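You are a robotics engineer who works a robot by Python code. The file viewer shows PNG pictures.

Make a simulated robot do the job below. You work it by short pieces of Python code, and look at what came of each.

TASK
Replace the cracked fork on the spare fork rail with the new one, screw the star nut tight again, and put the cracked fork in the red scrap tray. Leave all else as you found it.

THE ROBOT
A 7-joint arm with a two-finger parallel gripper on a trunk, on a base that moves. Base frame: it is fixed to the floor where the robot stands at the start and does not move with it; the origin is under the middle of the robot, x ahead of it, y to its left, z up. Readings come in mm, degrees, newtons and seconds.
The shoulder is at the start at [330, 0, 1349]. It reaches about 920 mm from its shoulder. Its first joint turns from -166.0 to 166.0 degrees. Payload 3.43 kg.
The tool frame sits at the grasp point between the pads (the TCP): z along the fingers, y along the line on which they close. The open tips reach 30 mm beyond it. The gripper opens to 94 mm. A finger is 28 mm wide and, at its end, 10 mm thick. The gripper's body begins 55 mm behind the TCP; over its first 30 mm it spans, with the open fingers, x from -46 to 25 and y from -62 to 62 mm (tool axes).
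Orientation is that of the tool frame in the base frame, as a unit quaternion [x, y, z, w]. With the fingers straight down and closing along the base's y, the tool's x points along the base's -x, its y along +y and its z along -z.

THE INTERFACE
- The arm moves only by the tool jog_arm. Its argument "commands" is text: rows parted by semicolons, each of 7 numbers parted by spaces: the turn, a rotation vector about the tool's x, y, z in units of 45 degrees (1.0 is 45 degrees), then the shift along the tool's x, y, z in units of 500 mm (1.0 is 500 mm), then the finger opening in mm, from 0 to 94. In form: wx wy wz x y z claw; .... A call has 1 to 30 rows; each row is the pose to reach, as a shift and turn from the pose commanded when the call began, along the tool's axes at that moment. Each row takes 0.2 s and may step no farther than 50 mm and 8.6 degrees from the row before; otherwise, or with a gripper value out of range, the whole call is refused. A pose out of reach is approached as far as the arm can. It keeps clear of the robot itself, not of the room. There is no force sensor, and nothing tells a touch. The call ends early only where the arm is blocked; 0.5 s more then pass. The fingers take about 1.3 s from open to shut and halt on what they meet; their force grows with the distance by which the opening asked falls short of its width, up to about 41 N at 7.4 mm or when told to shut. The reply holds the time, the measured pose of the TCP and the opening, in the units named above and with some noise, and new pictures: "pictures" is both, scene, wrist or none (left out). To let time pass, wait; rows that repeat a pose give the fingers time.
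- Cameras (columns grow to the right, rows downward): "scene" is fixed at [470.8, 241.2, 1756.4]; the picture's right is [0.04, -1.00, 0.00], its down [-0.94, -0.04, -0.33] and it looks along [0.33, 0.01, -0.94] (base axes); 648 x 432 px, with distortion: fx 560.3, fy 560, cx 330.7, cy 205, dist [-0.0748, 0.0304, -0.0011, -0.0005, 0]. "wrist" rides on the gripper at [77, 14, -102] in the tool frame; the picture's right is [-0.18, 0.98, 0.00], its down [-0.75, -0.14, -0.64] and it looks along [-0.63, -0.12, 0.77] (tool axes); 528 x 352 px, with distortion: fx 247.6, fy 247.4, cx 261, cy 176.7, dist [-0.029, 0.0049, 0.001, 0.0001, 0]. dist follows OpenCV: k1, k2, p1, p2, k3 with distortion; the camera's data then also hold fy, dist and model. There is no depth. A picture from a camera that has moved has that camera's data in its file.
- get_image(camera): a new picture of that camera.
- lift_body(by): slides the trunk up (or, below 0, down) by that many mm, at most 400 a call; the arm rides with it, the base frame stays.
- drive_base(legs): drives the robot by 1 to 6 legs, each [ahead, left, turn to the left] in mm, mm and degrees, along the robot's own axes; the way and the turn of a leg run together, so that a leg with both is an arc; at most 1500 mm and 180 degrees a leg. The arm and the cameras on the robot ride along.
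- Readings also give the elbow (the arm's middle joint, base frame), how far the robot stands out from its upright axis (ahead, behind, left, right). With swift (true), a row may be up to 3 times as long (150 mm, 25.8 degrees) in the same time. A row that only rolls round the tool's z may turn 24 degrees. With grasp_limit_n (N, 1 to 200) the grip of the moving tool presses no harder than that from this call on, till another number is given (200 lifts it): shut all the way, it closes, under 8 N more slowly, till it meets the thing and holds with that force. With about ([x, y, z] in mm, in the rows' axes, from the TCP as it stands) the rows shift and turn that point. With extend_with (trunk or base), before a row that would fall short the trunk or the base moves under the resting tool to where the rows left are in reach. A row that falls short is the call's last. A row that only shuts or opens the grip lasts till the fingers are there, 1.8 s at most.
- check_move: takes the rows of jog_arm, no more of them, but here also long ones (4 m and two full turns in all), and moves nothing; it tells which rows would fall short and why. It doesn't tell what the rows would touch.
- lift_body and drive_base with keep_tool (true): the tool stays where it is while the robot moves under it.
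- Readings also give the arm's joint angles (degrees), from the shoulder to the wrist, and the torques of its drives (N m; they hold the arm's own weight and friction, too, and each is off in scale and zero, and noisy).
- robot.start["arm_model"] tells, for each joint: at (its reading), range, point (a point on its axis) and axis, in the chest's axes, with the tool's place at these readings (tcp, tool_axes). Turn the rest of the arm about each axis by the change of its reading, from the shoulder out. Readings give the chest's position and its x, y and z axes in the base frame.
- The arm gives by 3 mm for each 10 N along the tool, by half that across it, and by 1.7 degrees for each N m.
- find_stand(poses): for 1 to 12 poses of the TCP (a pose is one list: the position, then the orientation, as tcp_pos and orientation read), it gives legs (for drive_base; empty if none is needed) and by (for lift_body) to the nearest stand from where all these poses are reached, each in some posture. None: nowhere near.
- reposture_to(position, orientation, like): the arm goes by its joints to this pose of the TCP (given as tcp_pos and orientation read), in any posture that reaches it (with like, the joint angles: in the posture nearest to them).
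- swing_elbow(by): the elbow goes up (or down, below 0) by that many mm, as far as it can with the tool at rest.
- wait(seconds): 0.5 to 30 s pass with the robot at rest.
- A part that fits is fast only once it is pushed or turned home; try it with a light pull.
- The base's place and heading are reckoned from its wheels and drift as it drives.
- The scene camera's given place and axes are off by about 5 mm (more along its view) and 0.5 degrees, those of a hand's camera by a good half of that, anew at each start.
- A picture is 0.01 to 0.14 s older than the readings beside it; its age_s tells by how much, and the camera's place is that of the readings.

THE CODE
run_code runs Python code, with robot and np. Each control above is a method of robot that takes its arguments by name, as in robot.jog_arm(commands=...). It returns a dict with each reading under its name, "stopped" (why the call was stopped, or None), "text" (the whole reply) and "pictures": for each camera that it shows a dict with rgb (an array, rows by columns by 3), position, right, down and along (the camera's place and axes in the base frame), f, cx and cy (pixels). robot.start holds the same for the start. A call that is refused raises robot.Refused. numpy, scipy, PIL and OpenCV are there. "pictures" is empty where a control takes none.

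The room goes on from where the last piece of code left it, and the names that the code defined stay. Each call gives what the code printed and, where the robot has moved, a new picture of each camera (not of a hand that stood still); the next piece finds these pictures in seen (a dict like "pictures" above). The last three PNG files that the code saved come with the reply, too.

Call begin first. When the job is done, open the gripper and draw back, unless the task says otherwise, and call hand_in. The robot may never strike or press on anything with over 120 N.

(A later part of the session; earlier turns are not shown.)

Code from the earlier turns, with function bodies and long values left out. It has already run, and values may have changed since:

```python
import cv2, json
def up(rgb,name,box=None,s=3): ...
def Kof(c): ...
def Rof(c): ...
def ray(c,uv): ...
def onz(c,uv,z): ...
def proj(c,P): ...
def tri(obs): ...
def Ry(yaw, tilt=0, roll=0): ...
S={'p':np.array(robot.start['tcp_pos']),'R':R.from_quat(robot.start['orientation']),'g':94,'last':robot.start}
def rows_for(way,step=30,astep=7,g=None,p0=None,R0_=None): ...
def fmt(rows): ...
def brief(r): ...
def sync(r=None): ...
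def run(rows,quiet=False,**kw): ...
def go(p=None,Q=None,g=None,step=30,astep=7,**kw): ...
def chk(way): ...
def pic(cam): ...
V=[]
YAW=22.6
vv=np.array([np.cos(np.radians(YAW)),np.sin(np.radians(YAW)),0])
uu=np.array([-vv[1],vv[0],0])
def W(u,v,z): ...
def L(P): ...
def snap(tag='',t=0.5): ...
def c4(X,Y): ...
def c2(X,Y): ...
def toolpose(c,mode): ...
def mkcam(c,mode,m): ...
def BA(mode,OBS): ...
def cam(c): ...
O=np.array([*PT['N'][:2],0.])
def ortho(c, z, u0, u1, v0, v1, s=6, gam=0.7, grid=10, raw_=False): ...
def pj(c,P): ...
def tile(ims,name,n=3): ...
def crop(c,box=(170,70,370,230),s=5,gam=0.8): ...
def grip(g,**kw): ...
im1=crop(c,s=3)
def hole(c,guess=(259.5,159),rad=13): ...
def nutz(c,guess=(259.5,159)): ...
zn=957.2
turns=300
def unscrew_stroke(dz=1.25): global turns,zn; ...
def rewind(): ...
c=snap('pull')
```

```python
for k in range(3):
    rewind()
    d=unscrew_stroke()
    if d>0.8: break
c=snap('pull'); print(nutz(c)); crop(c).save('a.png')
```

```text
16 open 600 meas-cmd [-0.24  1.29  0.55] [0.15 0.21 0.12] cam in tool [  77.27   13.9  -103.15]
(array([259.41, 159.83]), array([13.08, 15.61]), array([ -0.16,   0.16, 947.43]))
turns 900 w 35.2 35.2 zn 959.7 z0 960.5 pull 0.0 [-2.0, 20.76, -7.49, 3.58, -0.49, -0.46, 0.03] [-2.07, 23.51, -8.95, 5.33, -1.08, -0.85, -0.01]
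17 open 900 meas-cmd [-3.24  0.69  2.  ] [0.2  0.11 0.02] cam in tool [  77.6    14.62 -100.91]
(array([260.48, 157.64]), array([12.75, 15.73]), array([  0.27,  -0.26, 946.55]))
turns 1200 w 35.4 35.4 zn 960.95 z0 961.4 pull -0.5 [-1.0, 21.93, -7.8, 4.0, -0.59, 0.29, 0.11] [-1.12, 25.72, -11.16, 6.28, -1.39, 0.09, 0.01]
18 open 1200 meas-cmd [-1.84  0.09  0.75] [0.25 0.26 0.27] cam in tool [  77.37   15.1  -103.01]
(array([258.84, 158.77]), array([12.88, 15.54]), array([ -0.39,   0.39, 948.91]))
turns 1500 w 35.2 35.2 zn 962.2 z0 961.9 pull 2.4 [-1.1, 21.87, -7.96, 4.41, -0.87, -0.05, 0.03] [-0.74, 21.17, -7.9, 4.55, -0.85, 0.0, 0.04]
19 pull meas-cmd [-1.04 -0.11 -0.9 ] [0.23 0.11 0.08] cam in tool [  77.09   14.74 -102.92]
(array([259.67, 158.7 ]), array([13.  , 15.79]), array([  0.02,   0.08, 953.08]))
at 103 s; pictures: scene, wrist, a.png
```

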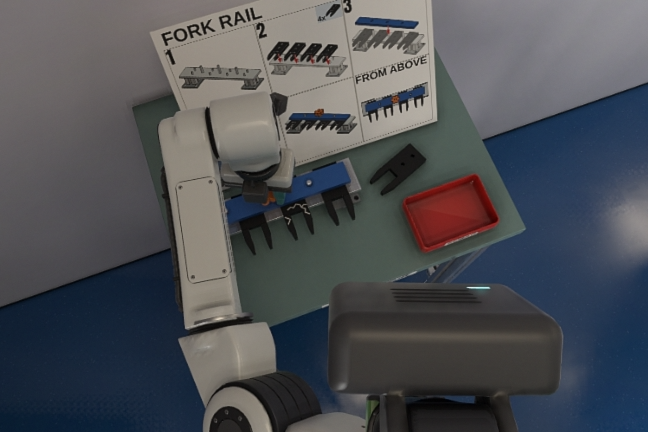

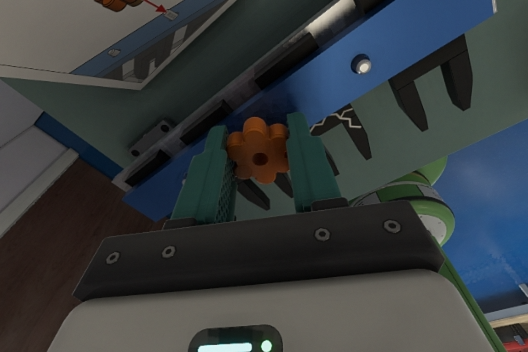

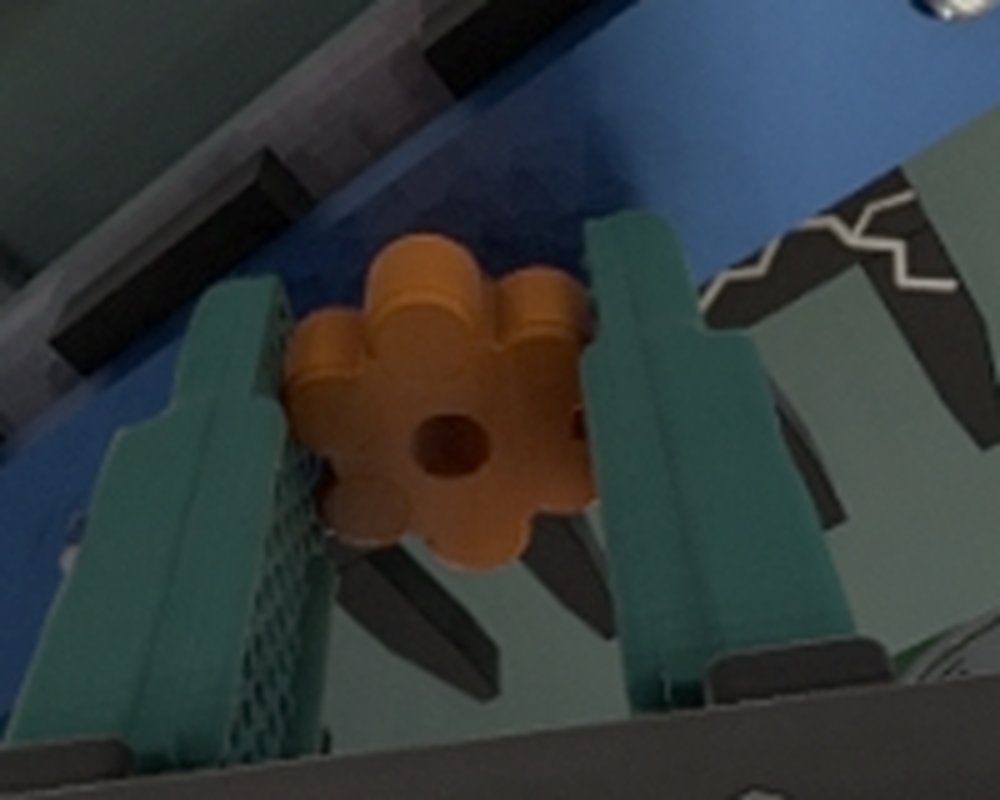

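```python
for z in (968,974,985,1000):
    r=go(W(0,0,z),Ry(YAW+154),step=3)
c=snap('nut lifted'); crop(c,box=(130,20,390,230),s=4).save('a.png'); print(hole(c))
r=go(W(0,0,1000),Ry(YAW+94),astep=10)
r=go(W(0,0,1000),Ry(YAW+34),astep=10)
c=snap('nut lifted2'); crop(c,box=(130,20,390,230),s=4).save('b.png'); print(hole(c))
```

```text
t103.5 p[759.7, 354.5, 967.9] ypr[176.7  -0.1  -0.2] w35.2 q[-78.2, 58.7, 71.7, 71.3, -54.4, -95.0, -162.9] tq[-1.0, 22.01, -8.21, 4.43, -0.83, 0.01, -0.01] st=None
t104.8 p[758.9, 354.9, 973.7] ypr[176.7  -0.1  -0.2] w35.2 q[-78.4, 59.0, 71.4, 71.9, -54.6, -95.7, -163.1] tq[-0.84, 21.74, -7.73, 4.78, -0.87, 0.03, 0.08] st=None
t105.9 p[759.4, 355.0, 984.9] ypr[176.7  -0.1  -0.2] w35.2 q[-78.3, 59.6, 70.8, 72.7, -54.9, -96.9, -163.5] tq[-0.49, 21.86, -8.09, 4.49, -0.93, -0.08, 0.01] st=None
t107.2 p[759.2, 354.7, 999.6] ypr[176.7  -0.1  -0.2] w35.2 q[-78.3, 60.4, 69.9, 73.8, -55.5, -98.5, -164.0] tq[-0.51, 21.98, -8.56, 3.96, -0.9, -0.05, 0.01] st=None
20 nut lifted meas-cmd [-1.84  0.69 -0.6 ] [0.23 0.11 0.08] cam in tool [  78.13   13.78 -103.72]
(array([259.65, 158.72]), array([12.85, 15.94]))
t109.3 p[758.1, 353.1, 999.3] ypr[116.5  -0.1  -0.1] w35.2 q[-79.5, 65.4, 77.9, 73.2, -62.8, -93.4, -106.7] tq[-1.3, 21.43, -9.44, 3.73, -0.99, 0.06, 0.03] st=None
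t111.0 p[758.3, 353.0, 999.4] ypr[56.5  0.1 -0.1] w35.2 q[-79.8, 69.2, 83.8, 72.6, -68.3, -89.3, -48.3] tq[-1.21, 22.23, -9.47, 2.36, -0.83, -0.12, -0.05] st=None
21 nut lifted2 meas-cmd [-2.84 -1.01 -0.5 ] [ 0.05 -0.1   0.12] cam in tool [  75.71   14.56 -102.35]
(array([259.49, 158.67]), array([12.69, 16.04]))
at 112 s; pictures: scene, wrist, a.png, b.png
```

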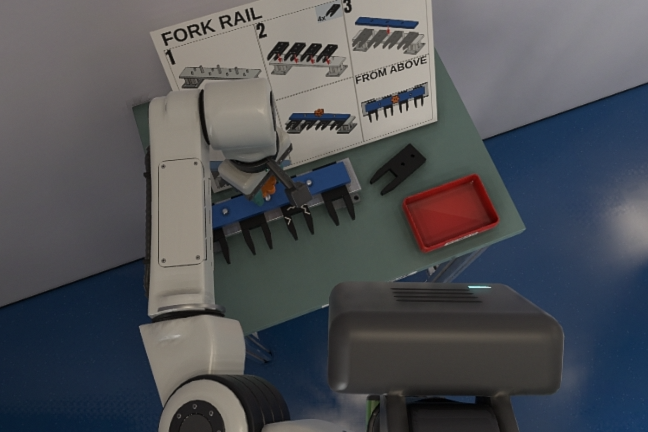

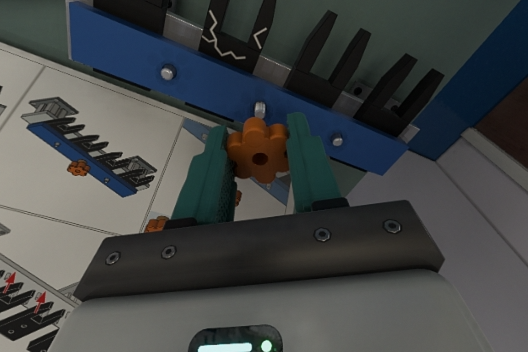

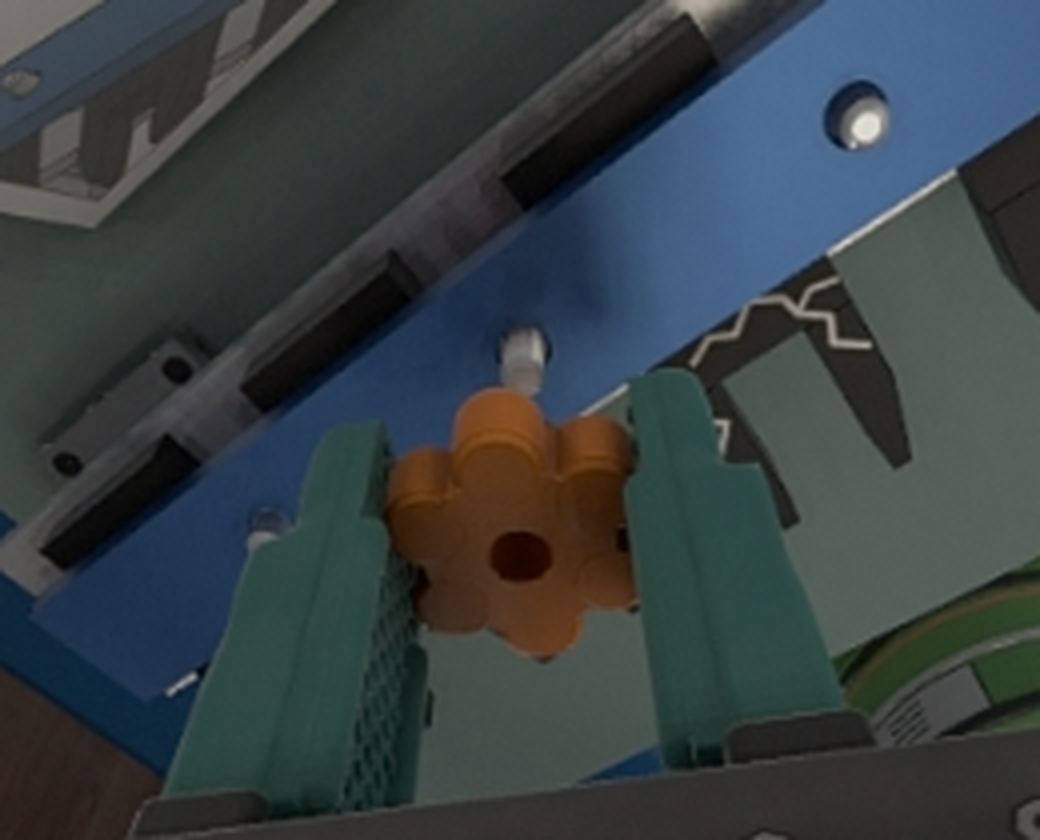

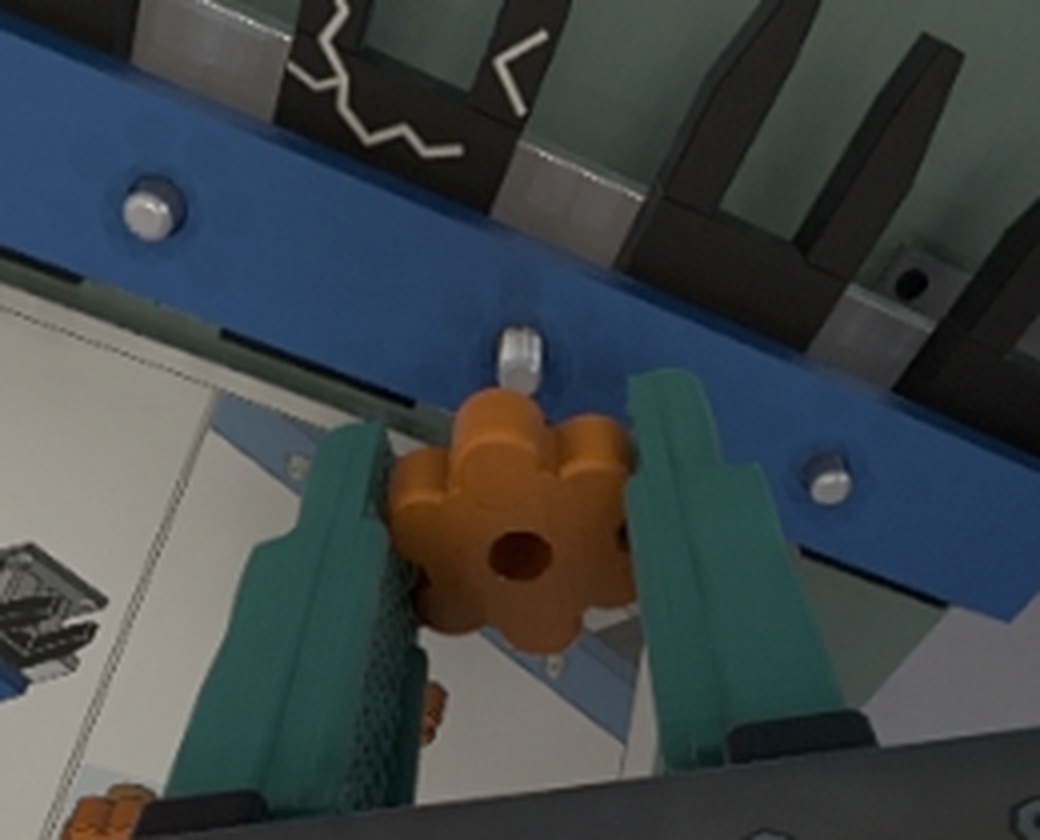

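```python
r=go(W(-168,-125,1000),Ry(YAW+34),step=25); c=snap('over table')
ortho(c,849,-300,60,-220,0,3.5,grid=20).save('a.png')
ortho(V[4],849,-200,220,-220,0,3,grid=20).save('b.png')
```

```text
t113.8 p[709.5, 150.6, 999.3] ypr[56.7 -0.1 -0.1] w35.2 q[-80.0, 63.1, 90.4, 106.9, -63.9, -97.1, -82.0] tq[-0.96, 16.19, -9.18, 3.46, -0.96, 0.04, 0.02] st=None
22 over table meas-cmd [-0.6  -0.38 -0.9 ] [ 0.05 -0.1   0.12] cam in tool [  75.95   15.84 -102.45]
at 114 s; pictures: scene, wrist, a.png, b.png
```

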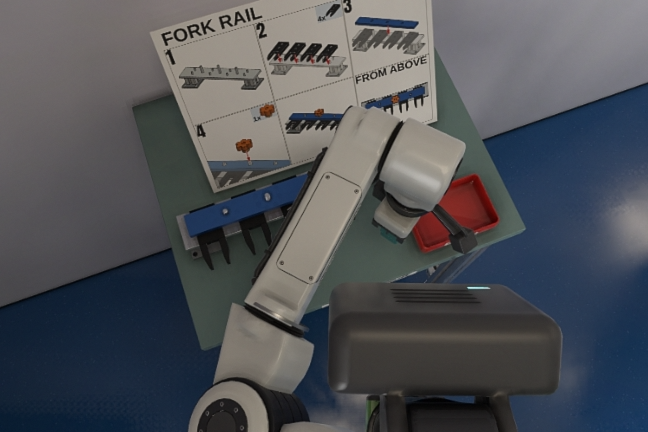

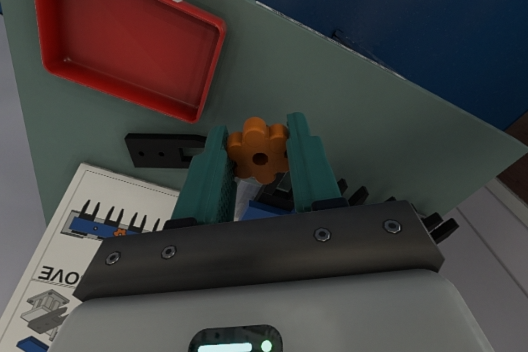

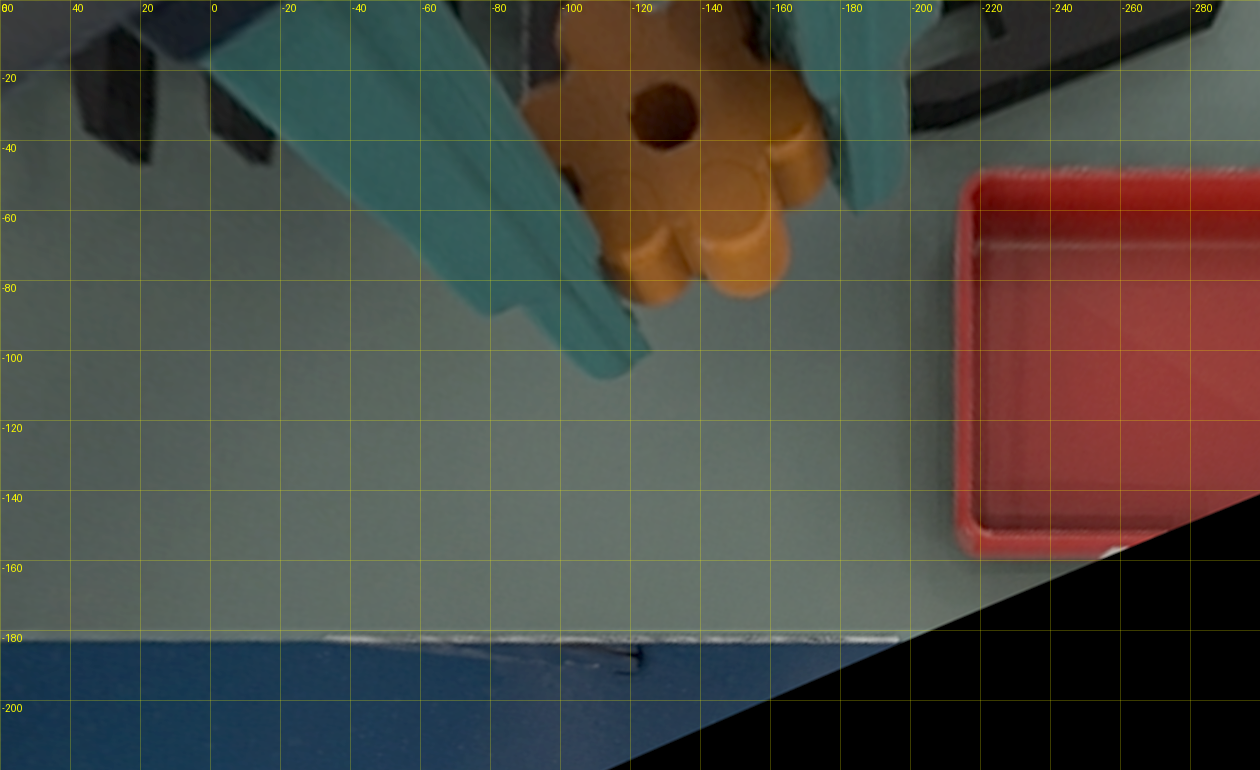

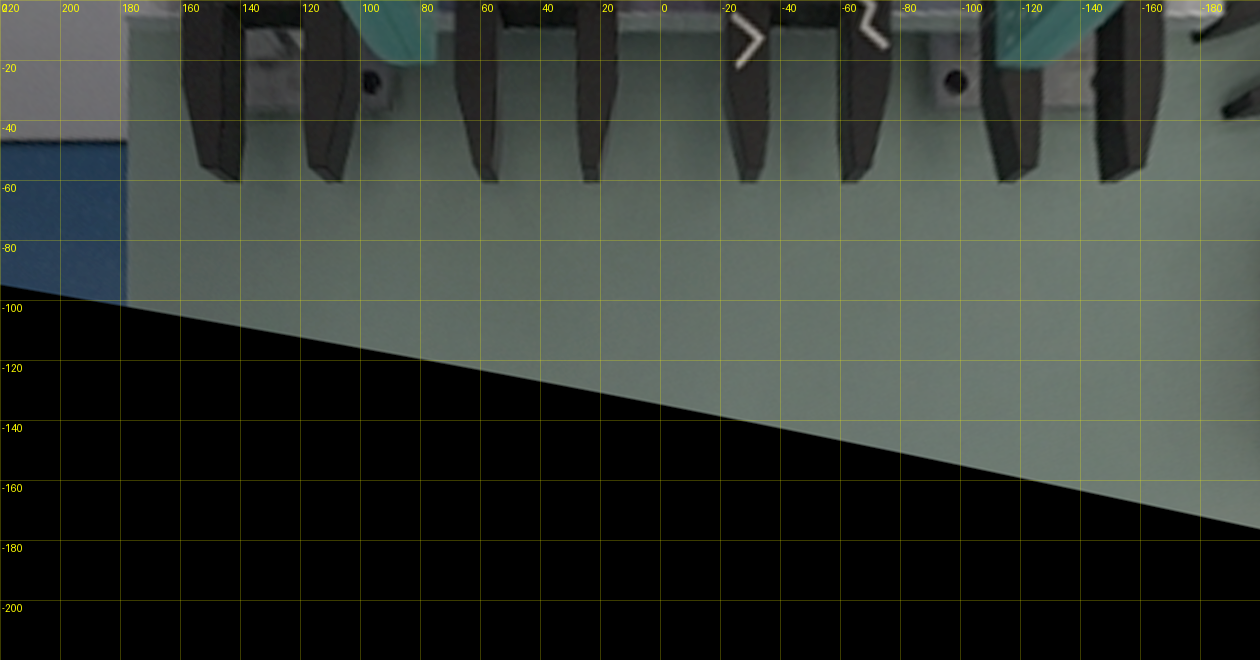

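```python
def down(u,v,Q,zs,thr=1.6,base=None,verbose=True):
    out=[]
    for z in zs:
        r=go(W(u,v,z),Q,step=3,quiet=True); e=np.array(r['tcp_pos'])-S['p']; el=np.array([e@uu,e@vv,e[2]])
        if base is None: base=el[2]
        if verbose: print('z',z,'read',r['tcp_pos'][2],'err',el,'tq',r['joint torques'],'w',r['gripper_width'])
        out.append((z,el))
        if el[2]-base>thr or r['stopped']: print('contact'); break
    return out
r=go(W(-172,-128,960),Ry(YAW+94),astep=8)
r=go(W(-172,-128,898),Ry(YAW+94),step=12)
o=down(-172,-128,Ry(YAW+94),np.arange(895,880,-1.5))
c=snap('nut down')
```

```text
t116.4 p[706.7, 144.4, 959.5] ypr[116.7   0.    0. ] w35.2 q[-81.7, 52.8, 88.2, 105.4, -54.2, -100.7, -136.3] tq[-1.2, 14.11, -8.14, 4.5, -0.84, 0.01, 0.05] st=None
t118.0 p[705.7, 145.8, 898.4] ypr[116.7   0.    0.3] w35.2 q[-83.4, 49.0, 93.1, 99.7, -49.1, -94.2, -132.6] tq[-0.21, 13.71, -7.78, 4.81, -0.79, 0.08, 0.04] st=None
z 895.0 read 894.4 err [ 1.14 -1.   -0.6 ] tq [-1.16, 13.9, -7.48, 4.86, -0.81, 0.06, 0.02] w 35.2
z 893.5 read 893.6 err [ 1.21 -1.95  0.1 ] tq [-1.04, 13.52, -7.95, 4.65, -0.8, 0.05, -0.01] w 35.2
z 892.0 read 892.0 err [ 0.07 -1.56  0.  ] tq [-0.7, 14.02, -7.7, 4.96, -0.84, 0.07, -0.02] w 35.2
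z 890.5 read 889.5 err [ 0.92 -2.29 -1.  ] tq [-0.84, 14.39, -7.58, 4.87, -1.04, -0.01, -0.11] w 35.2
z 889.0 read 888.9 err [ 1.16 -2.08 -0.1 ] tq [-0.87, 13.7, -7.75, 4.56, -0.84, 0.07, 0.05] w 35.2
z 887.5 read 886.9 err [ 0.49 -0.73 -0.6 ] tq [-0.49, 14.01, -7.74, 4.74, -0.77, 0.04, 0.06] w 35.2
z 886.0 read 885.8 err [ 0.84 -0.8  -0.2 ] tq [-0.85, 13.83, -7.33, 5.02, -0.81, 0.09, -0.02] w 35.2
z 884.5 read 884.9 err [ 1.88 -2.    0.4 ] tq [-1.41, 14.32, -8.12, 5.5, -0.85, -0.04, -0.01] w 35.2
z 883.0 read 884.8 err [ 1.79 -2.04  1.8 ] tq [-0.21, 12.55, -6.91, 4.35, -0.76, 0.14, 0.0] w 35.2
contact
23 nut down meas-cmd [-2.47  0.57  1.8 ] [-0.04  0.16  0.06] cam in tool [  78.58   13.91 -102.51]
at 122 s; pictures: scene, wrist
```

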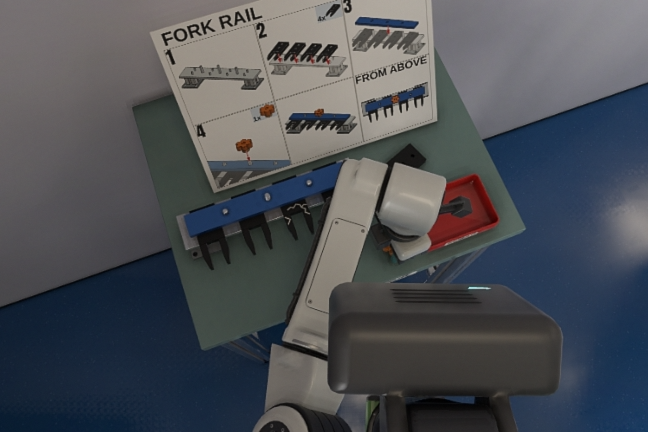

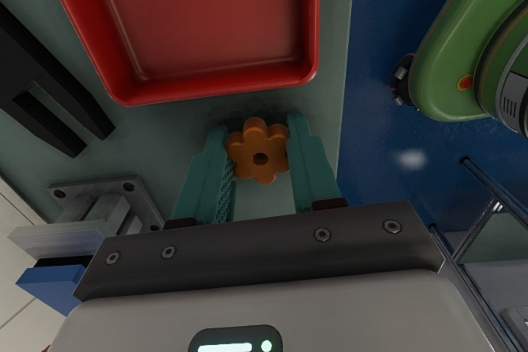

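```python
go(W(-172,-128,884.5),Ry(YAW+94)); grip(40); grip(54); c=snap('nut released'); im1=crop(c,s=3); print(hole(c))
r=go(W(-172,-128,985),Ry(YAW+94),step=20); c=snap('nut on table'); im2=crop(c,box=(170,20,370,180),s=3); tile([im1,im2],'a.png')
r=go(W(0,0,985),Ry(YAW+90),g=56,step=25); c=snap('bar above')
r=go(W(0,0,955),Ry(YAW+90),g=56,step=10); c=snap('bar above2'); crop(c,box=(130,20,390,230),s=4).save('b.png')
ortho(c,918,-60,150,-40,40,6).save('c.png')
```

```text
t122.9 p[707.0, 146.5, 884.7] ypr[116.7  -0.    0.2] w35.2 q[-83.4, 48.7, 94.2, 98.2, -48.6, -92.3, -132.2] tq[-1.51, 13.55, -6.98, 4.81, -0.82, -0.09, 0.03] st=None
t123.7 p[707.0, 146.7, 884.4] ypr[116.7  -0.    0.2] w40.6 q[-83.4, 48.7, 94.2, 98.1, -48.6, -92.3, -132.1] tq[-0.67, 13.84, -7.99, 5.28, -0.81, -0.03, 0.01] st=None
t124.5 p[707.1, 146.2, 883.5] ypr[116.7  -0.    0.2] w54.0 q[-83.2, 48.7, 94.2, 98.2, -48.6, -92.3, -132.2] tq[-0.88, 13.97, -7.79, 5.34, -0.83, -0.03, -0.03] st=None
24 nut released meas-cmd [-1.97  0.17 -1.  ] [-0.04  0.16  0.06] cam in tool [  78.17   14.72 -103.81]
(array([260.38, 159.55]), array([12.35, 15.59]))
t126.7 p[707.8, 146.3, 985.0] ypr[116.7  -0.    0.2] w54.0 q[-80.5, 56.3, 87.1, 106.8, -58.0, -101.6, -138.7] tq[-0.31, 15.34, -8.68, 4.8, -0.96, -0.06, -0.08] st=None
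25 nut on table meas-cmd [-1.17 -0.23  0.1 ] [-0.04  0.16  0.06] cam in tool [  78.13   13.69 -103.11]
t129.4 p[758.6, 354.8, 985.4] ypr[112.4   0.3   0.4] w56.2 q[-79.1, 65.0, 79.3, 71.4, -63.2, -91.6, -102.1] tq[-1.49, 21.0, -8.44, 2.91, -0.85, 0.01, 0.01] st=None
26 bar above meas-cmd [-2.34  0.79 -1.1 ] [-0.29  0.19 -0.01] cam in tool [  78.43   14.59 -102.67]
t130.9 p[758.4, 355.0, 954.5] ypr[112.6   0.2   0.3] w56.2 q[-78.8, 62.5, 80.0, 69.1, -61.1, -89.0, -100.7] tq[-0.88, 21.77, -8.75, 3.53, -0.78, 0.04, 0.0] st=None
27 bar above2 meas-cmd [-2.64  0.99 -0.2 ] [-0.29  0.19 -0.01] cam in tool [  78.19   14.38 -102.47]
at 131 s; pictures: scene, wrist, a.png, b.png, c.png
```

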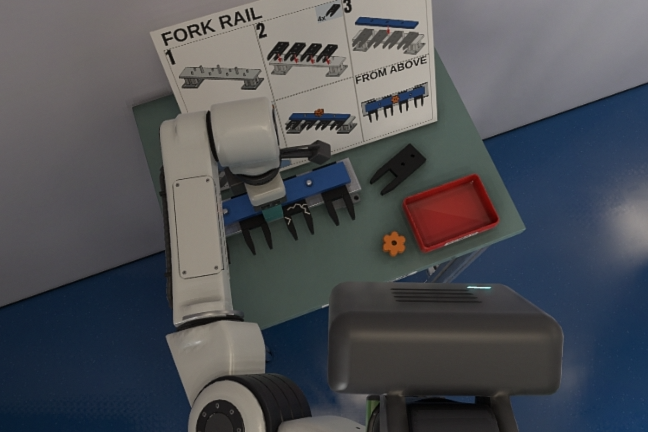

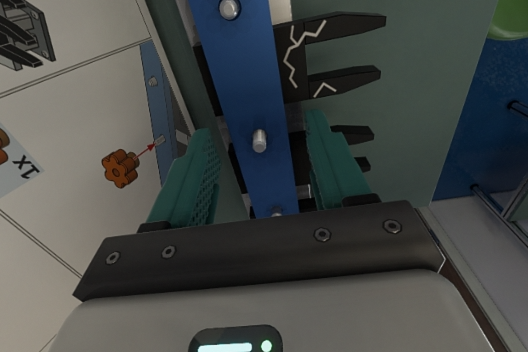

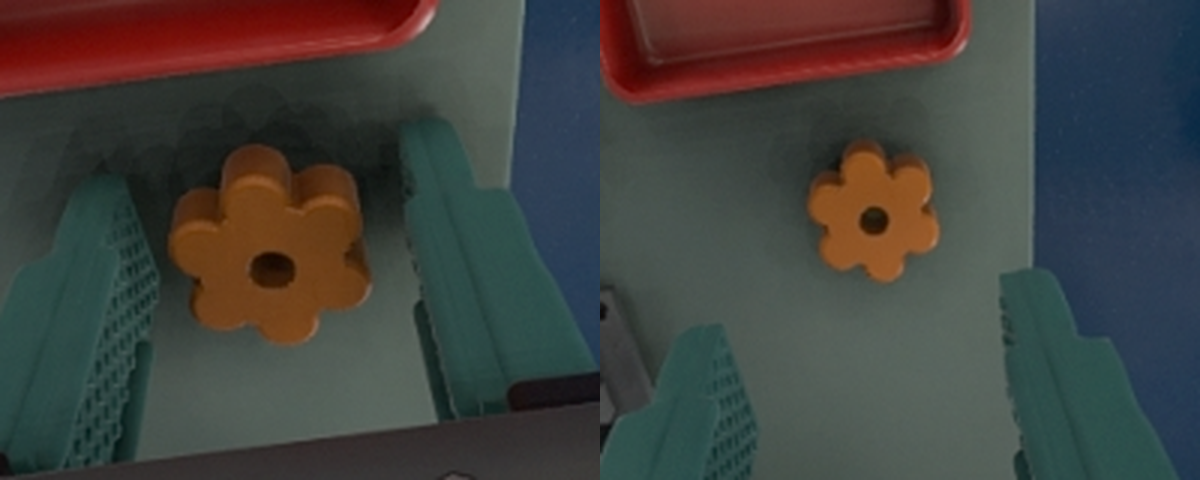

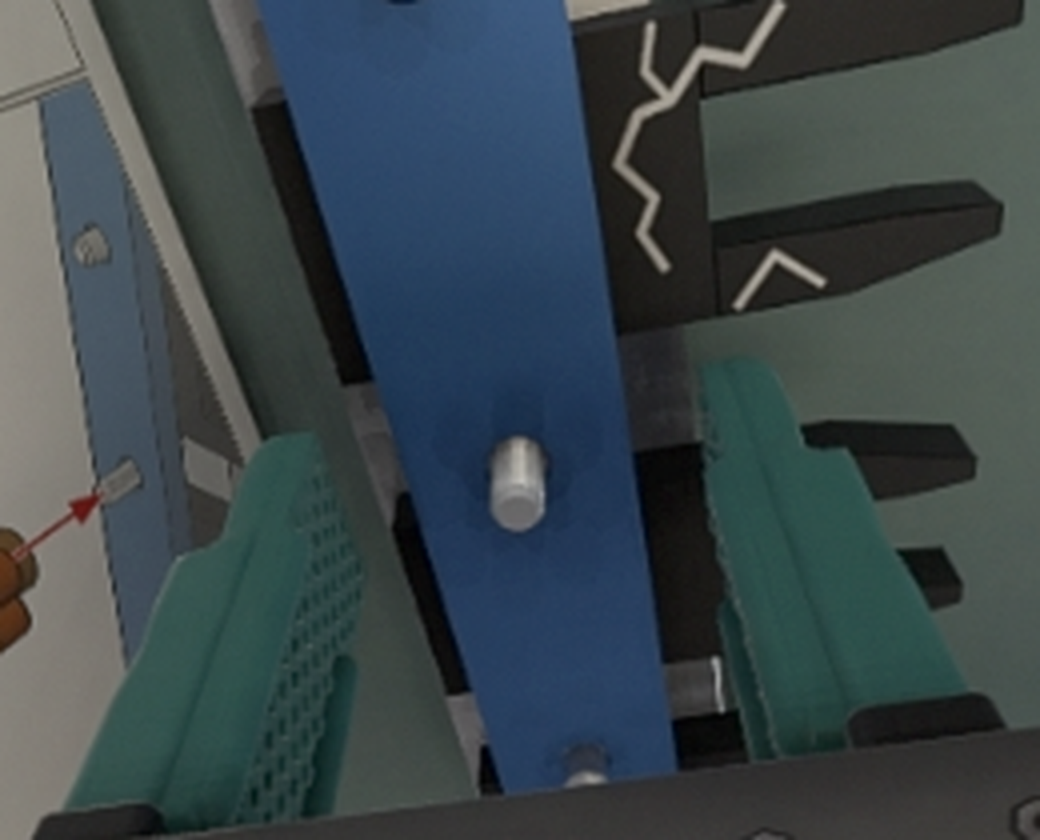

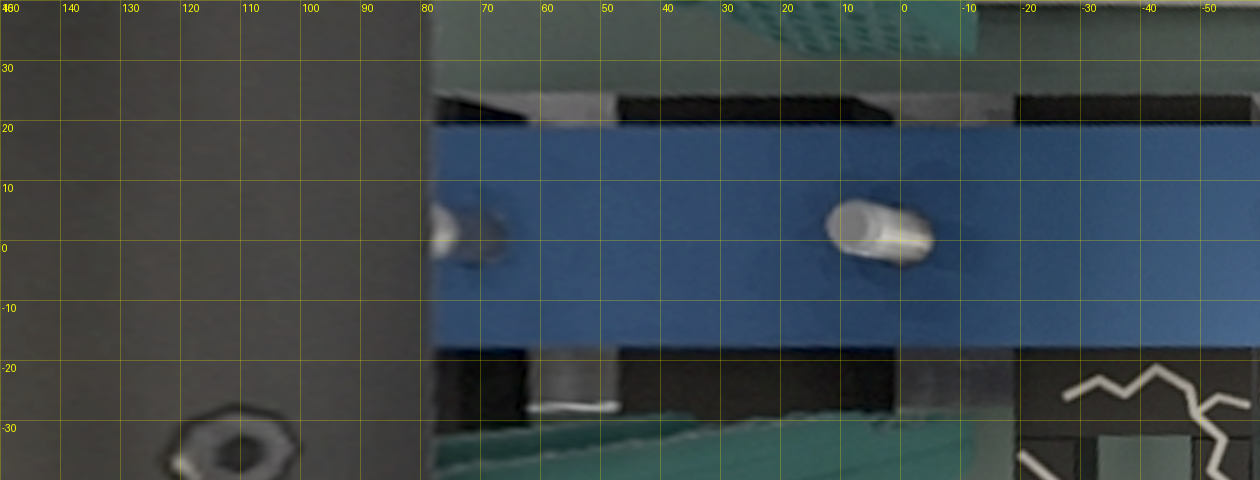

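```python
o=down(0,0.3,Ry(YAW+90),[946,943,941,939.5])
c=snap('bar open'); im1=crop(c,box=(130,0,390,230),s=3)
r=grip(0); c=snap('bar closed'); im2=crop(c,box=(130,0,390,230),s=3); tile([im1,im2],'a.png')
```

```text
z 946 read 946.3 err [ 1.26 -1.01  0.3 ] tq [-0.36, 20.75, -8.79, 3.39, -0.81, 0.06, 0.11] w 56.2
z 943 read 942.4 err [ 1.25 -1.77 -0.6 ] tq [-0.92, 21.38, -8.62, 3.3, -0.87, -0.01, 0.01] w 56.2
z 941 read 942.0 err [ 1.03 -1.76  1.  ] tq [-0.87, 20.89, -7.81, 3.15, -0.66, 0.13, -0.05] w 56.2
z 939.5 read 942.2 err [ 1.57 -0.99  2.7 ] tq [-1.33, 19.39, -6.68, 2.71, -0.31, 0.34, -0.01] w 56.5
contact
28 bar open meas-cmd [-1.52  1.07  2.7 ] [-0.16  0.38 -0.01] cam in tool [  77.56   13.73 -102.9 ]
t136.0 p[758.3, 354.8, 942.1] ypr[112.6   0.    0.3] w35.8 q[-78.5, 62.6, 81.4, 68.0, -61.5, -87.4, -100.8] tq[-0.44, 19.36, -6.93, 2.07, -0.14, 0.54, 0.03] st=None
29 bar closed meas-cmd [-2.92  0.67  2.6 ] [-0.13  0.22 -0.01] cam in tool [  79.25   13.68 -101.8 ]
at 137 s; pictures: scene, wrist, a.png
```

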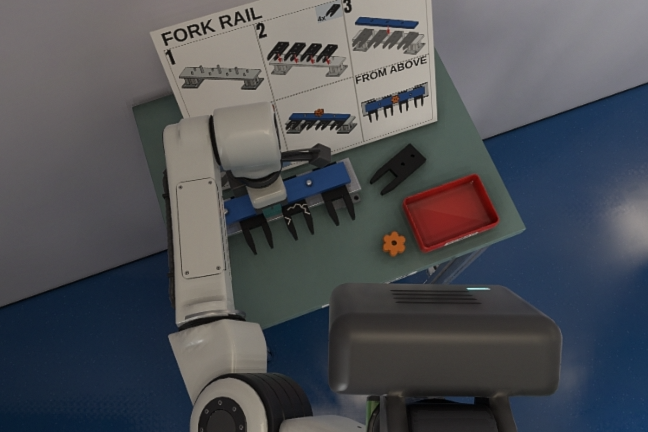

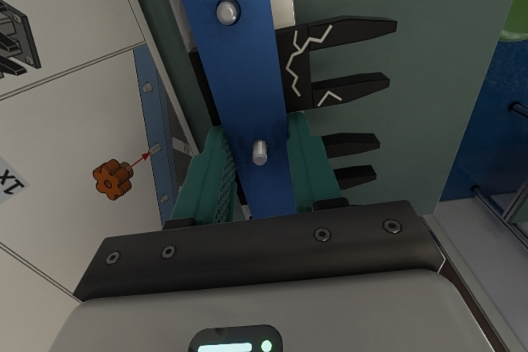

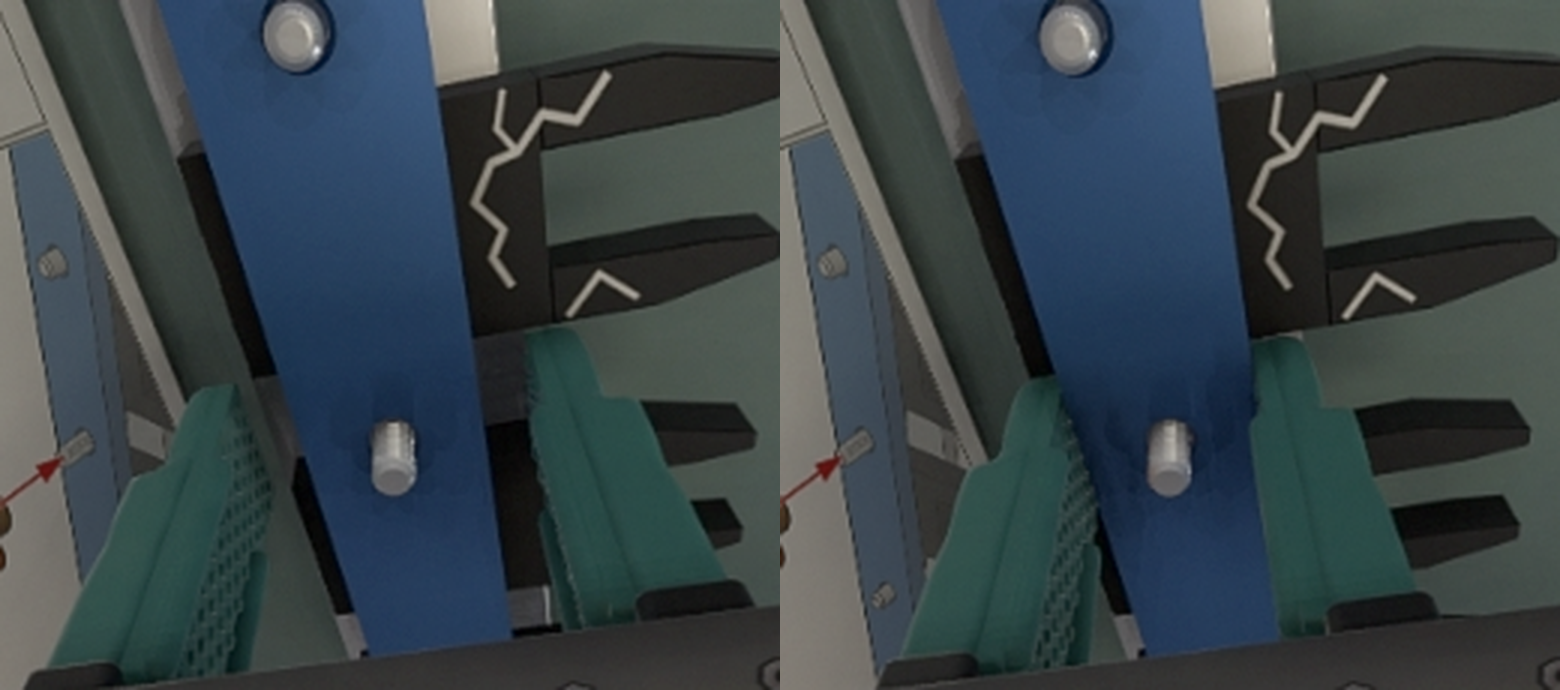

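```python
grip(46); go(W(0,0.3,945),Ry(YAW+90)); go(W(0,0.3,943.4),Ry(YAW+90)); 
r=grip(0); c=snap('bar closed2'); im1=crop(c,box=(130,0,390,230),s=3); iBar=len(V)-1
for z in (946,949,953,958,964,970):
    r=go(W(0,0.3,z),Ry(YAW+90),step=2)
    if r['tcp_pos'][2]<z-3.5: print('stuck'); break
c=snap('bar lifted'); im2=crop(c,box=(130,0,390,230),s=3); tile([im1,im2],'a.png')
```

```text
t137.3 p[760.6, 354.3, 942.8] ypr[112.6  -0.    0.2] w45.5 q[-78.2, 62.6, 81.2, 67.6, -61.4, -87.3, -100.6] tq[-1.5, 17.9, -5.26, 2.3, -0.57, -0.67, -0.04] st=None
t138.0 p[758.8, 353.5, 943.9] ypr[112.6   0.    0.3] w45.9 q[-78.5, 62.6, 81.1, 68.3, -61.4, -87.7, -100.9] tq[-0.98, 22.04, -8.83, 3.79, -0.87, -0.11, -0.08] st=None
t138.6 p[759.6, 353.8, 943.2] ypr[112.6   0.    0.3] w45.9 q[-78.5, 62.5, 81.1, 68.0, -61.3, -87.6, -100.8] tq[-0.53, 20.74, -8.48, 3.19, -0.79, 0.1, -0.02] st=None
t140.0 p[759.9, 355.7, 942.8] ypr[112.6  -0.1   0.3] w36.0 q[-78.4, 62.5, 81.1, 67.9, -61.3, -87.6, -100.7] tq[-0.94, 22.95, -9.12, 3.4, -0.96, 0.15, 0.07] st=None
30 bar closed2 meas-cmd [-1.42  1.57 -0.6 ] [-0.06  0.32 -0.01] cam in tool [  78.64   14.59 -102.41]
t141.3 p[759.9, 355.4, 946.5] ypr[112.6  -0.1   0.3] w36.0 q[-78.5, 62.7, 80.9, 68.2, -61.4, -87.9, -100.8] tq[-0.97, 23.18, -9.21, 4.14, -0.96, 0.17, -0.03] st=None
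t142.1 p[759.8, 356.5, 948.1] ypr[112.6  -0.1   0.3] w36.0 q[-78.5, 62.9, 80.8, 68.5, -61.5, -88.3, -100.9] tq[-1.04, 23.5, -9.06, 4.0, -1.0, 0.15, 0.05] st=None
t142.9 p[759.0, 355.2, 952.6] ypr[112.6  -0.1   0.3] w36.0 q[-78.6, 63.1, 80.6, 68.8, -61.7, -88.7, -101.1] tq[-0.98, 23.74, -9.55, 4.52, -0.99, 0.17, 0.03] st=None
t143.8 p[759.8, 354.8, 957.5] ypr[112.6  -0.1   0.3] w36.0 q[-78.7, 63.3, 80.4, 69.2, -61.8, -89.1, -101.2] tq[-0.21, 24.2, -9.88, 3.64, -1.05, 0.16, 0.03] st=None
t144.9 p[759.4, 353.7, 963.4] ypr[112.6   0.    0.3] w36.0 q[-78.8, 63.6, 80.0, 69.8, -62.0, -89.8, -101.5] tq[-1.25, 23.32, -9.73, 3.7, -1.01, -0.05, -0.1] st=None
t146.0 p[759.8, 354.7, 969.6] ypr[112.6   0.    0.3] w36.0 q[-79.0, 64.0, 79.7, 70.7, -62.2, -90.6, -101.9] tq[-0.95, 22.05, -9.66, 3.46, -1.0, 0.0, 0.05] st=None
31 bar lifted meas-cmd [-1.52  0.57 -0.6 ] [-0.13  0.22 -0.01] cam in tool [  78.11   14.08 -102.8 ]
at 146 s; pictures: scene, wrist, a.png
```

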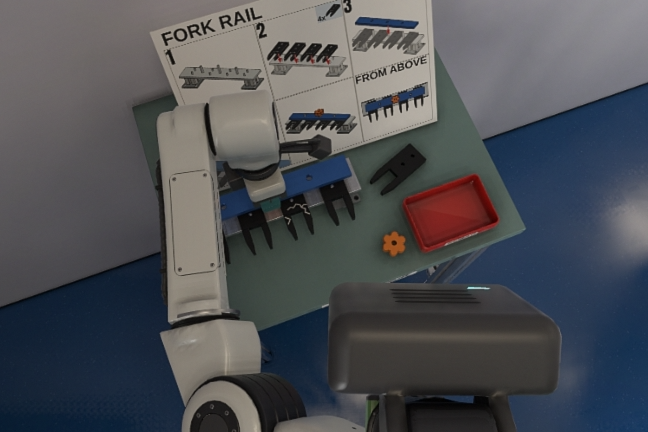

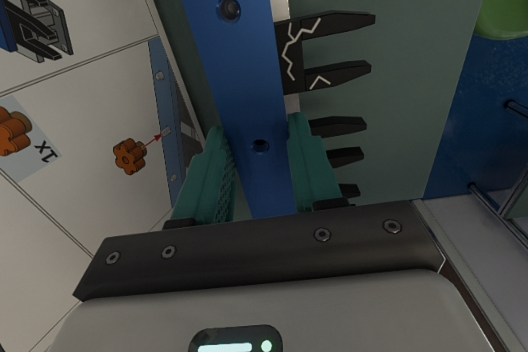

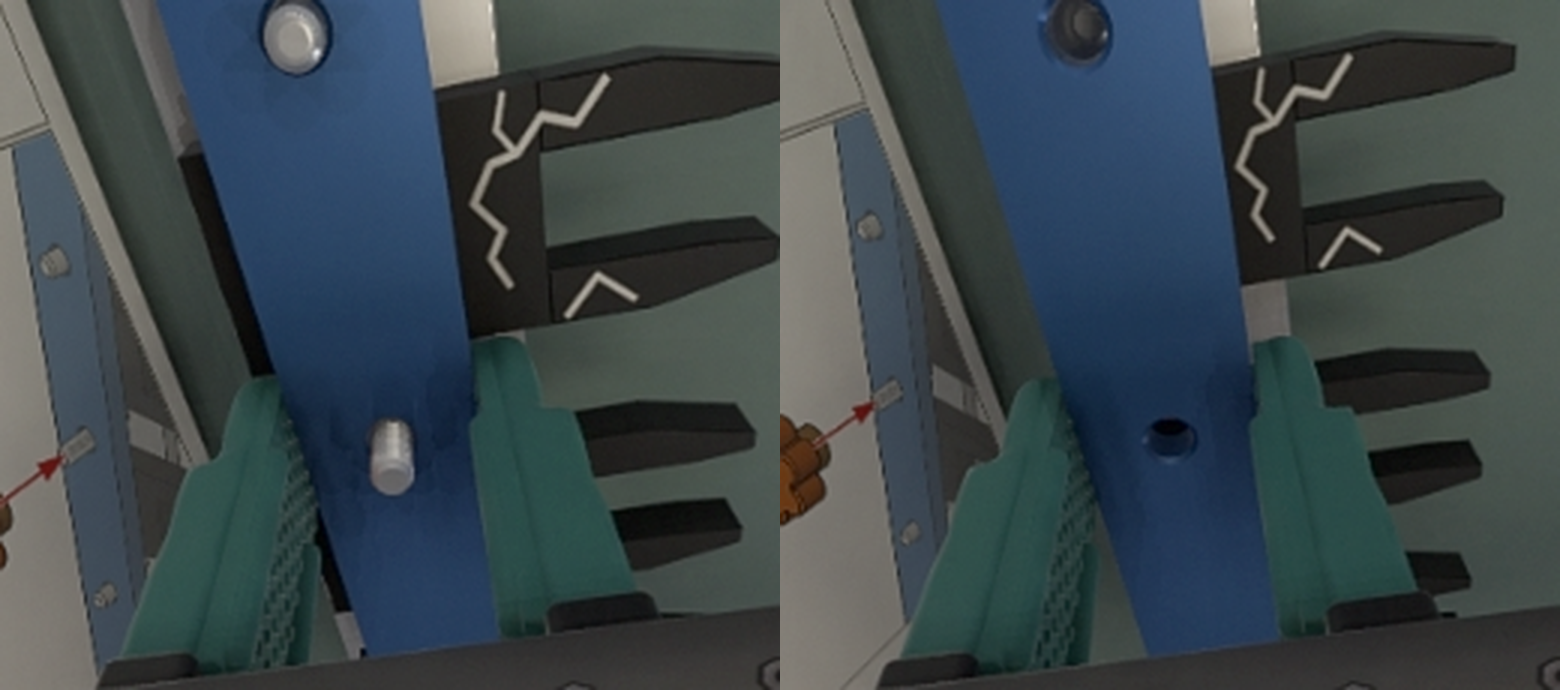

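```python
r=go(W(0,0.3,985),Ry(YAW+90),step=8); c=snap('bar lifted 985')
r=go(W(10,-132,985),Ry(YAW+90),step=15)
r=go(W(10,-132,892),Ry(YAW+90),step=12); c=snap('bar low'); im1=crop(c,box=(130,0,390,230),s=3)
o=down(10,-132,Ry(YAW+90),np.arange(888,875,-1.5))
c=snap('bar down'); im2=crop(c,box=(130,0,390,230),s=3); tile([im1,im2],'a.png')
```

```text
t147.2 p[758.0, 355.5, 984.7] ypr[112.6   0.    0.3] w36.0 q[-79.3, 64.9, 78.9, 71.9, -62.8, -92.2, -102.4] tq[-0.81, 23.2, -9.64, 3.88, -1.03, -0.02, -0.07] st=None
32 bar lifted 985 meas-cmd [-3.22  1.47 -0.4 ] [-0.13  0.22 -0.01] cam in tool [  77.9    13.56 -103.3 ]
t150.0 p[634.1, 313.3, 984.8] ypr[112.7   0.    0. ] w36.0 q[-101.2, 61.1, 88.2, 100.2, -61.7, -96.5, -109.6] tq[-0.31, 17.43, -9.79, 3.48, -1.1, -0.09, -0.02] st=None
t151.9 p[633.8, 313.1, 891.3] ypr[112.7   0.    0. ] w36.0 q[-102.0, 54.6, 94.2, 92.1, -54.4, -87.9, -104.9] tq[-0.83, 16.55, -8.97, 5.1, -0.97, -0.05, -0.08] st=None
33 bar low meas-cmd [-1.63  0.38 -0.4 ] [-0.   -0.    0.08] cam in tool [  77.15   14.04 -102.1 ]
z 888.0 read 888.2 err [ 1.77 -0.92  0.2 ] tq [-0.51, 16.48, -8.89, 5.06, -0.95, 0.11, -0.05] w 36.0
z 886.5 read 886.8 err [ 0.23 -1.89  0.3 ] tq [-0.51, 16.71, -9.09, 4.79, -1.0, 0.05, -0.04] w 36.0
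z 885.0 read 885.3 err [ 0.27 -1.22  0.3 ] tq [-0.57, 16.38, -9.3, 4.4, -0.97, 0.01, -0.01] w 36.0
z 883.5 read 884.5 err [ 0.95 -1.81  1.  ] tq [-0.82, 16.03, -8.64, 4.99, -1.01, 0.01, -0.05] w 36.0
z 882.0 read 882.6 err [ 1.96 -2.14  0.6 ] tq [-0.34, 16.49, -9.08, 4.37, -1.0, 0.16, 0.04] w 36.0
z 880.5 read 881.6 err [ 1.13 -3.03  1.1 ] tq [-0.8, 16.06, -8.82, 4.82, -0.93, 0.09, -0.05] w 36.0
z 879.0 read 880.2 err [ 1.47 -2.02  1.2 ] tq [-0.54, 15.97, -8.64, 4.18, -0.93, 0.05, 0.08] w 36.0
z 877.5 read 880.2 err [ 1.56 -1.98  2.7 ] tq [-0.8, 14.99, -6.68, 2.69, -0.4, 0.16, -0.04] w 36.0
contact
34 bar down meas-cmd [-2.43  0.68  2.7 ] [-0.13  0.22  0.08] cam in tool [  77.21   13.19 -102.3 ]
at 158 s; pictures: scene, wrist, a.png
```

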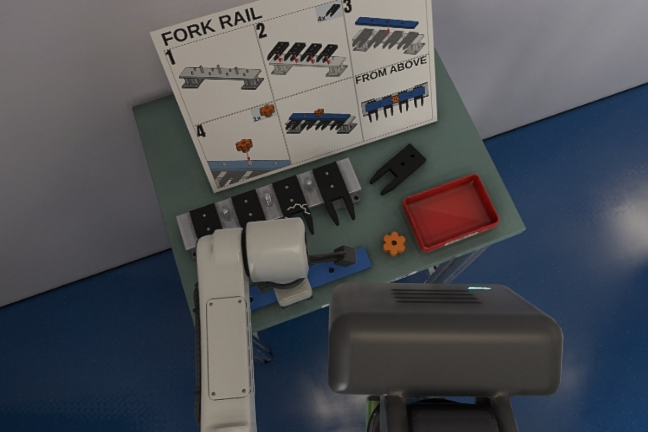

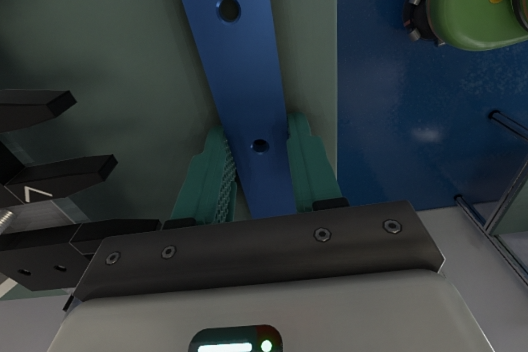

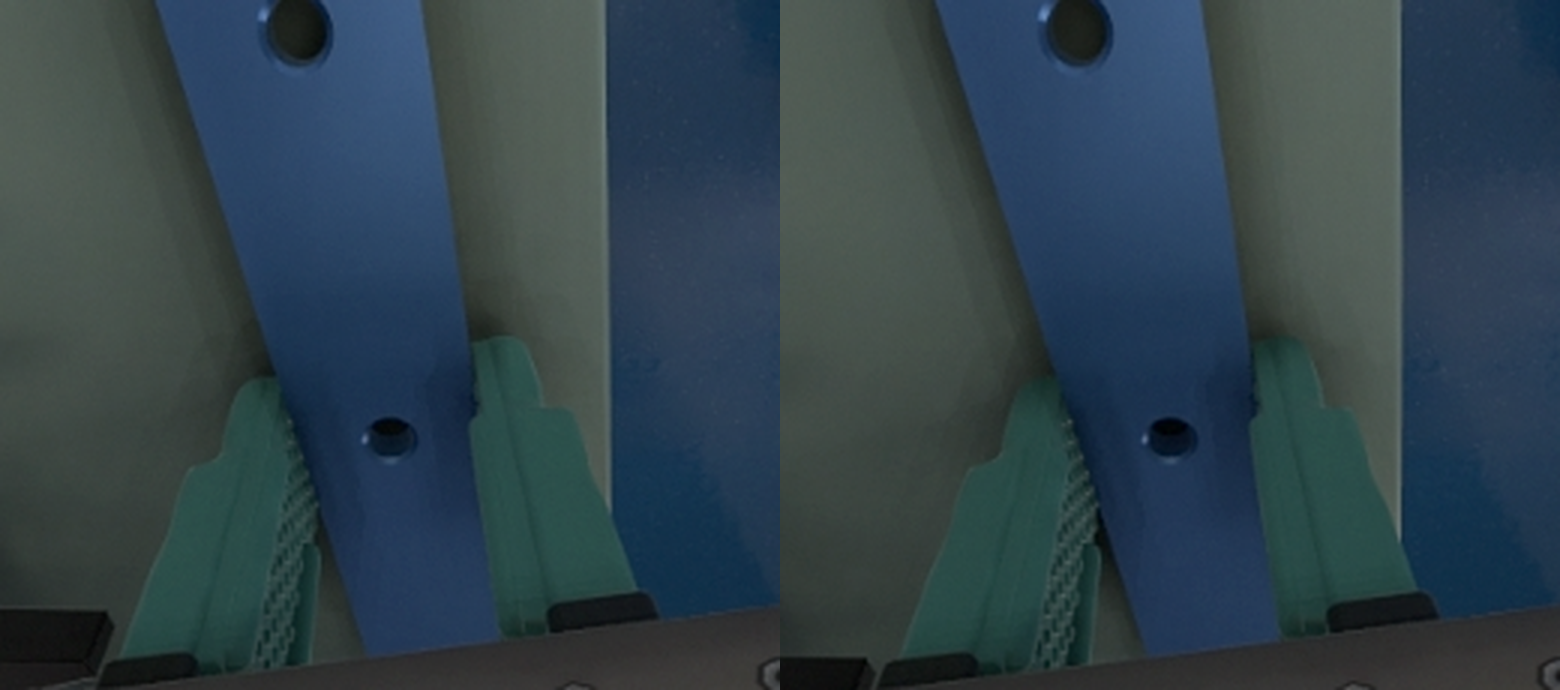

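```python
go(W(10,-132,879.8),Ry(YAW+90)); grip(40); grip(48); c=snap('bar released')
r=go(W(10,-132,985),Ry(YAW+90),step=15)
r=go(W(-35,-30,985),Ry(YAW),g=56,step=25,astep=8); c=snap('fork view1'); i1=len(V)-1
r=go(W(-35,30,975),Ry(YAW),step=20); c=snap('fork view2')
crop(V[i1],box=(130,0,390,230),s=4,gam=0.6).save('a.png'); crop(c,box=(130,0,390,230),s=4,gam=0.6).save('b.png')
tile([ortho(V[i],908,-85,15,-85,35,6,0.5) for i in (i1,i1+1)],'c.png')
```

```text
t158.1 p[632.9, 313.1, 880.2] ypr[112.7  -0.    0.2] w36.0 q[-101.8, 54.2, 95.2, 90.7, -54.1, -86.4, -104.5] tq[-0.85, 14.66, -7.44, 4.88, -0.99, 0.03, -0.03] st=None
t158.9 p[632.9, 312.6, 880.1] ypr[112.7  -0.    0.2] w39.6 q[-101.8, 54.2, 95.2, 90.7, -54.0, -86.4, -104.5] tq[-1.63, 15.19, -7.83, 4.47, -0.77, 0.05, 0.02] st=None
t159.7 p[632.9, 312.7, 880.1] ypr[112.7  -0.1   0.2] w47.7 q[-101.8, 54.2, 95.2, 90.7, -54.0, -86.3, -104.4] tq[-0.77, 15.57, -8.38, 4.31, -0.77, 0.11, -0.06] st=None
35 bar released meas-cmd [-2.43  0.18  0.3 ] [0.03 0.25 0.08] cam in tool [  77.12   13.98 -102.92]
t162.2 p[632.5, 313.3, 984.3] ypr[112.6   0.1   0.1] w47.5 q[-101.2, 61.0, 88.2, 100.2, -61.6, -96.6, -109.5] tq[-0.66, 16.9, -9.44, 3.2, -0.93, -0.14, 0.01] st=None
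t165.0 p[744.5, 311.3, 984.8] ypr[23.   0.2 -0.1] w55.9 q[-81.6, 70.7, 91.2, 80.8, -71.2, -86.1, -22.8] tq[-0.79, 21.18, -9.56, 1.96, -0.82, -0.03, 0.02] st=None
36 fork view1 meas-cmd [-1.99  1.43  0.  ] [-0.16  0.2   0.47] cam in tool [  76.76   14.66 -103.59]
t166.8 p[800.8, 331.8, 976.0] ypr[23.1  0.4 -0. ] w55.9 q[-72.0, 71.3, 88.6, 64.2, -72.7, -83.4, -15.9] tq[-1.37, 23.7, -8.12, 2.32, -0.76, 0.09, 0.03] st=None
37 fork view2 meas-cmd [-1.99  1.67 -1.1 ] [-0.16  0.2   0.47] cam in tool [  78.78   14.   -102.98]
at 167 s; pictures: scene, wrist, a.png, b.png, c.png
```

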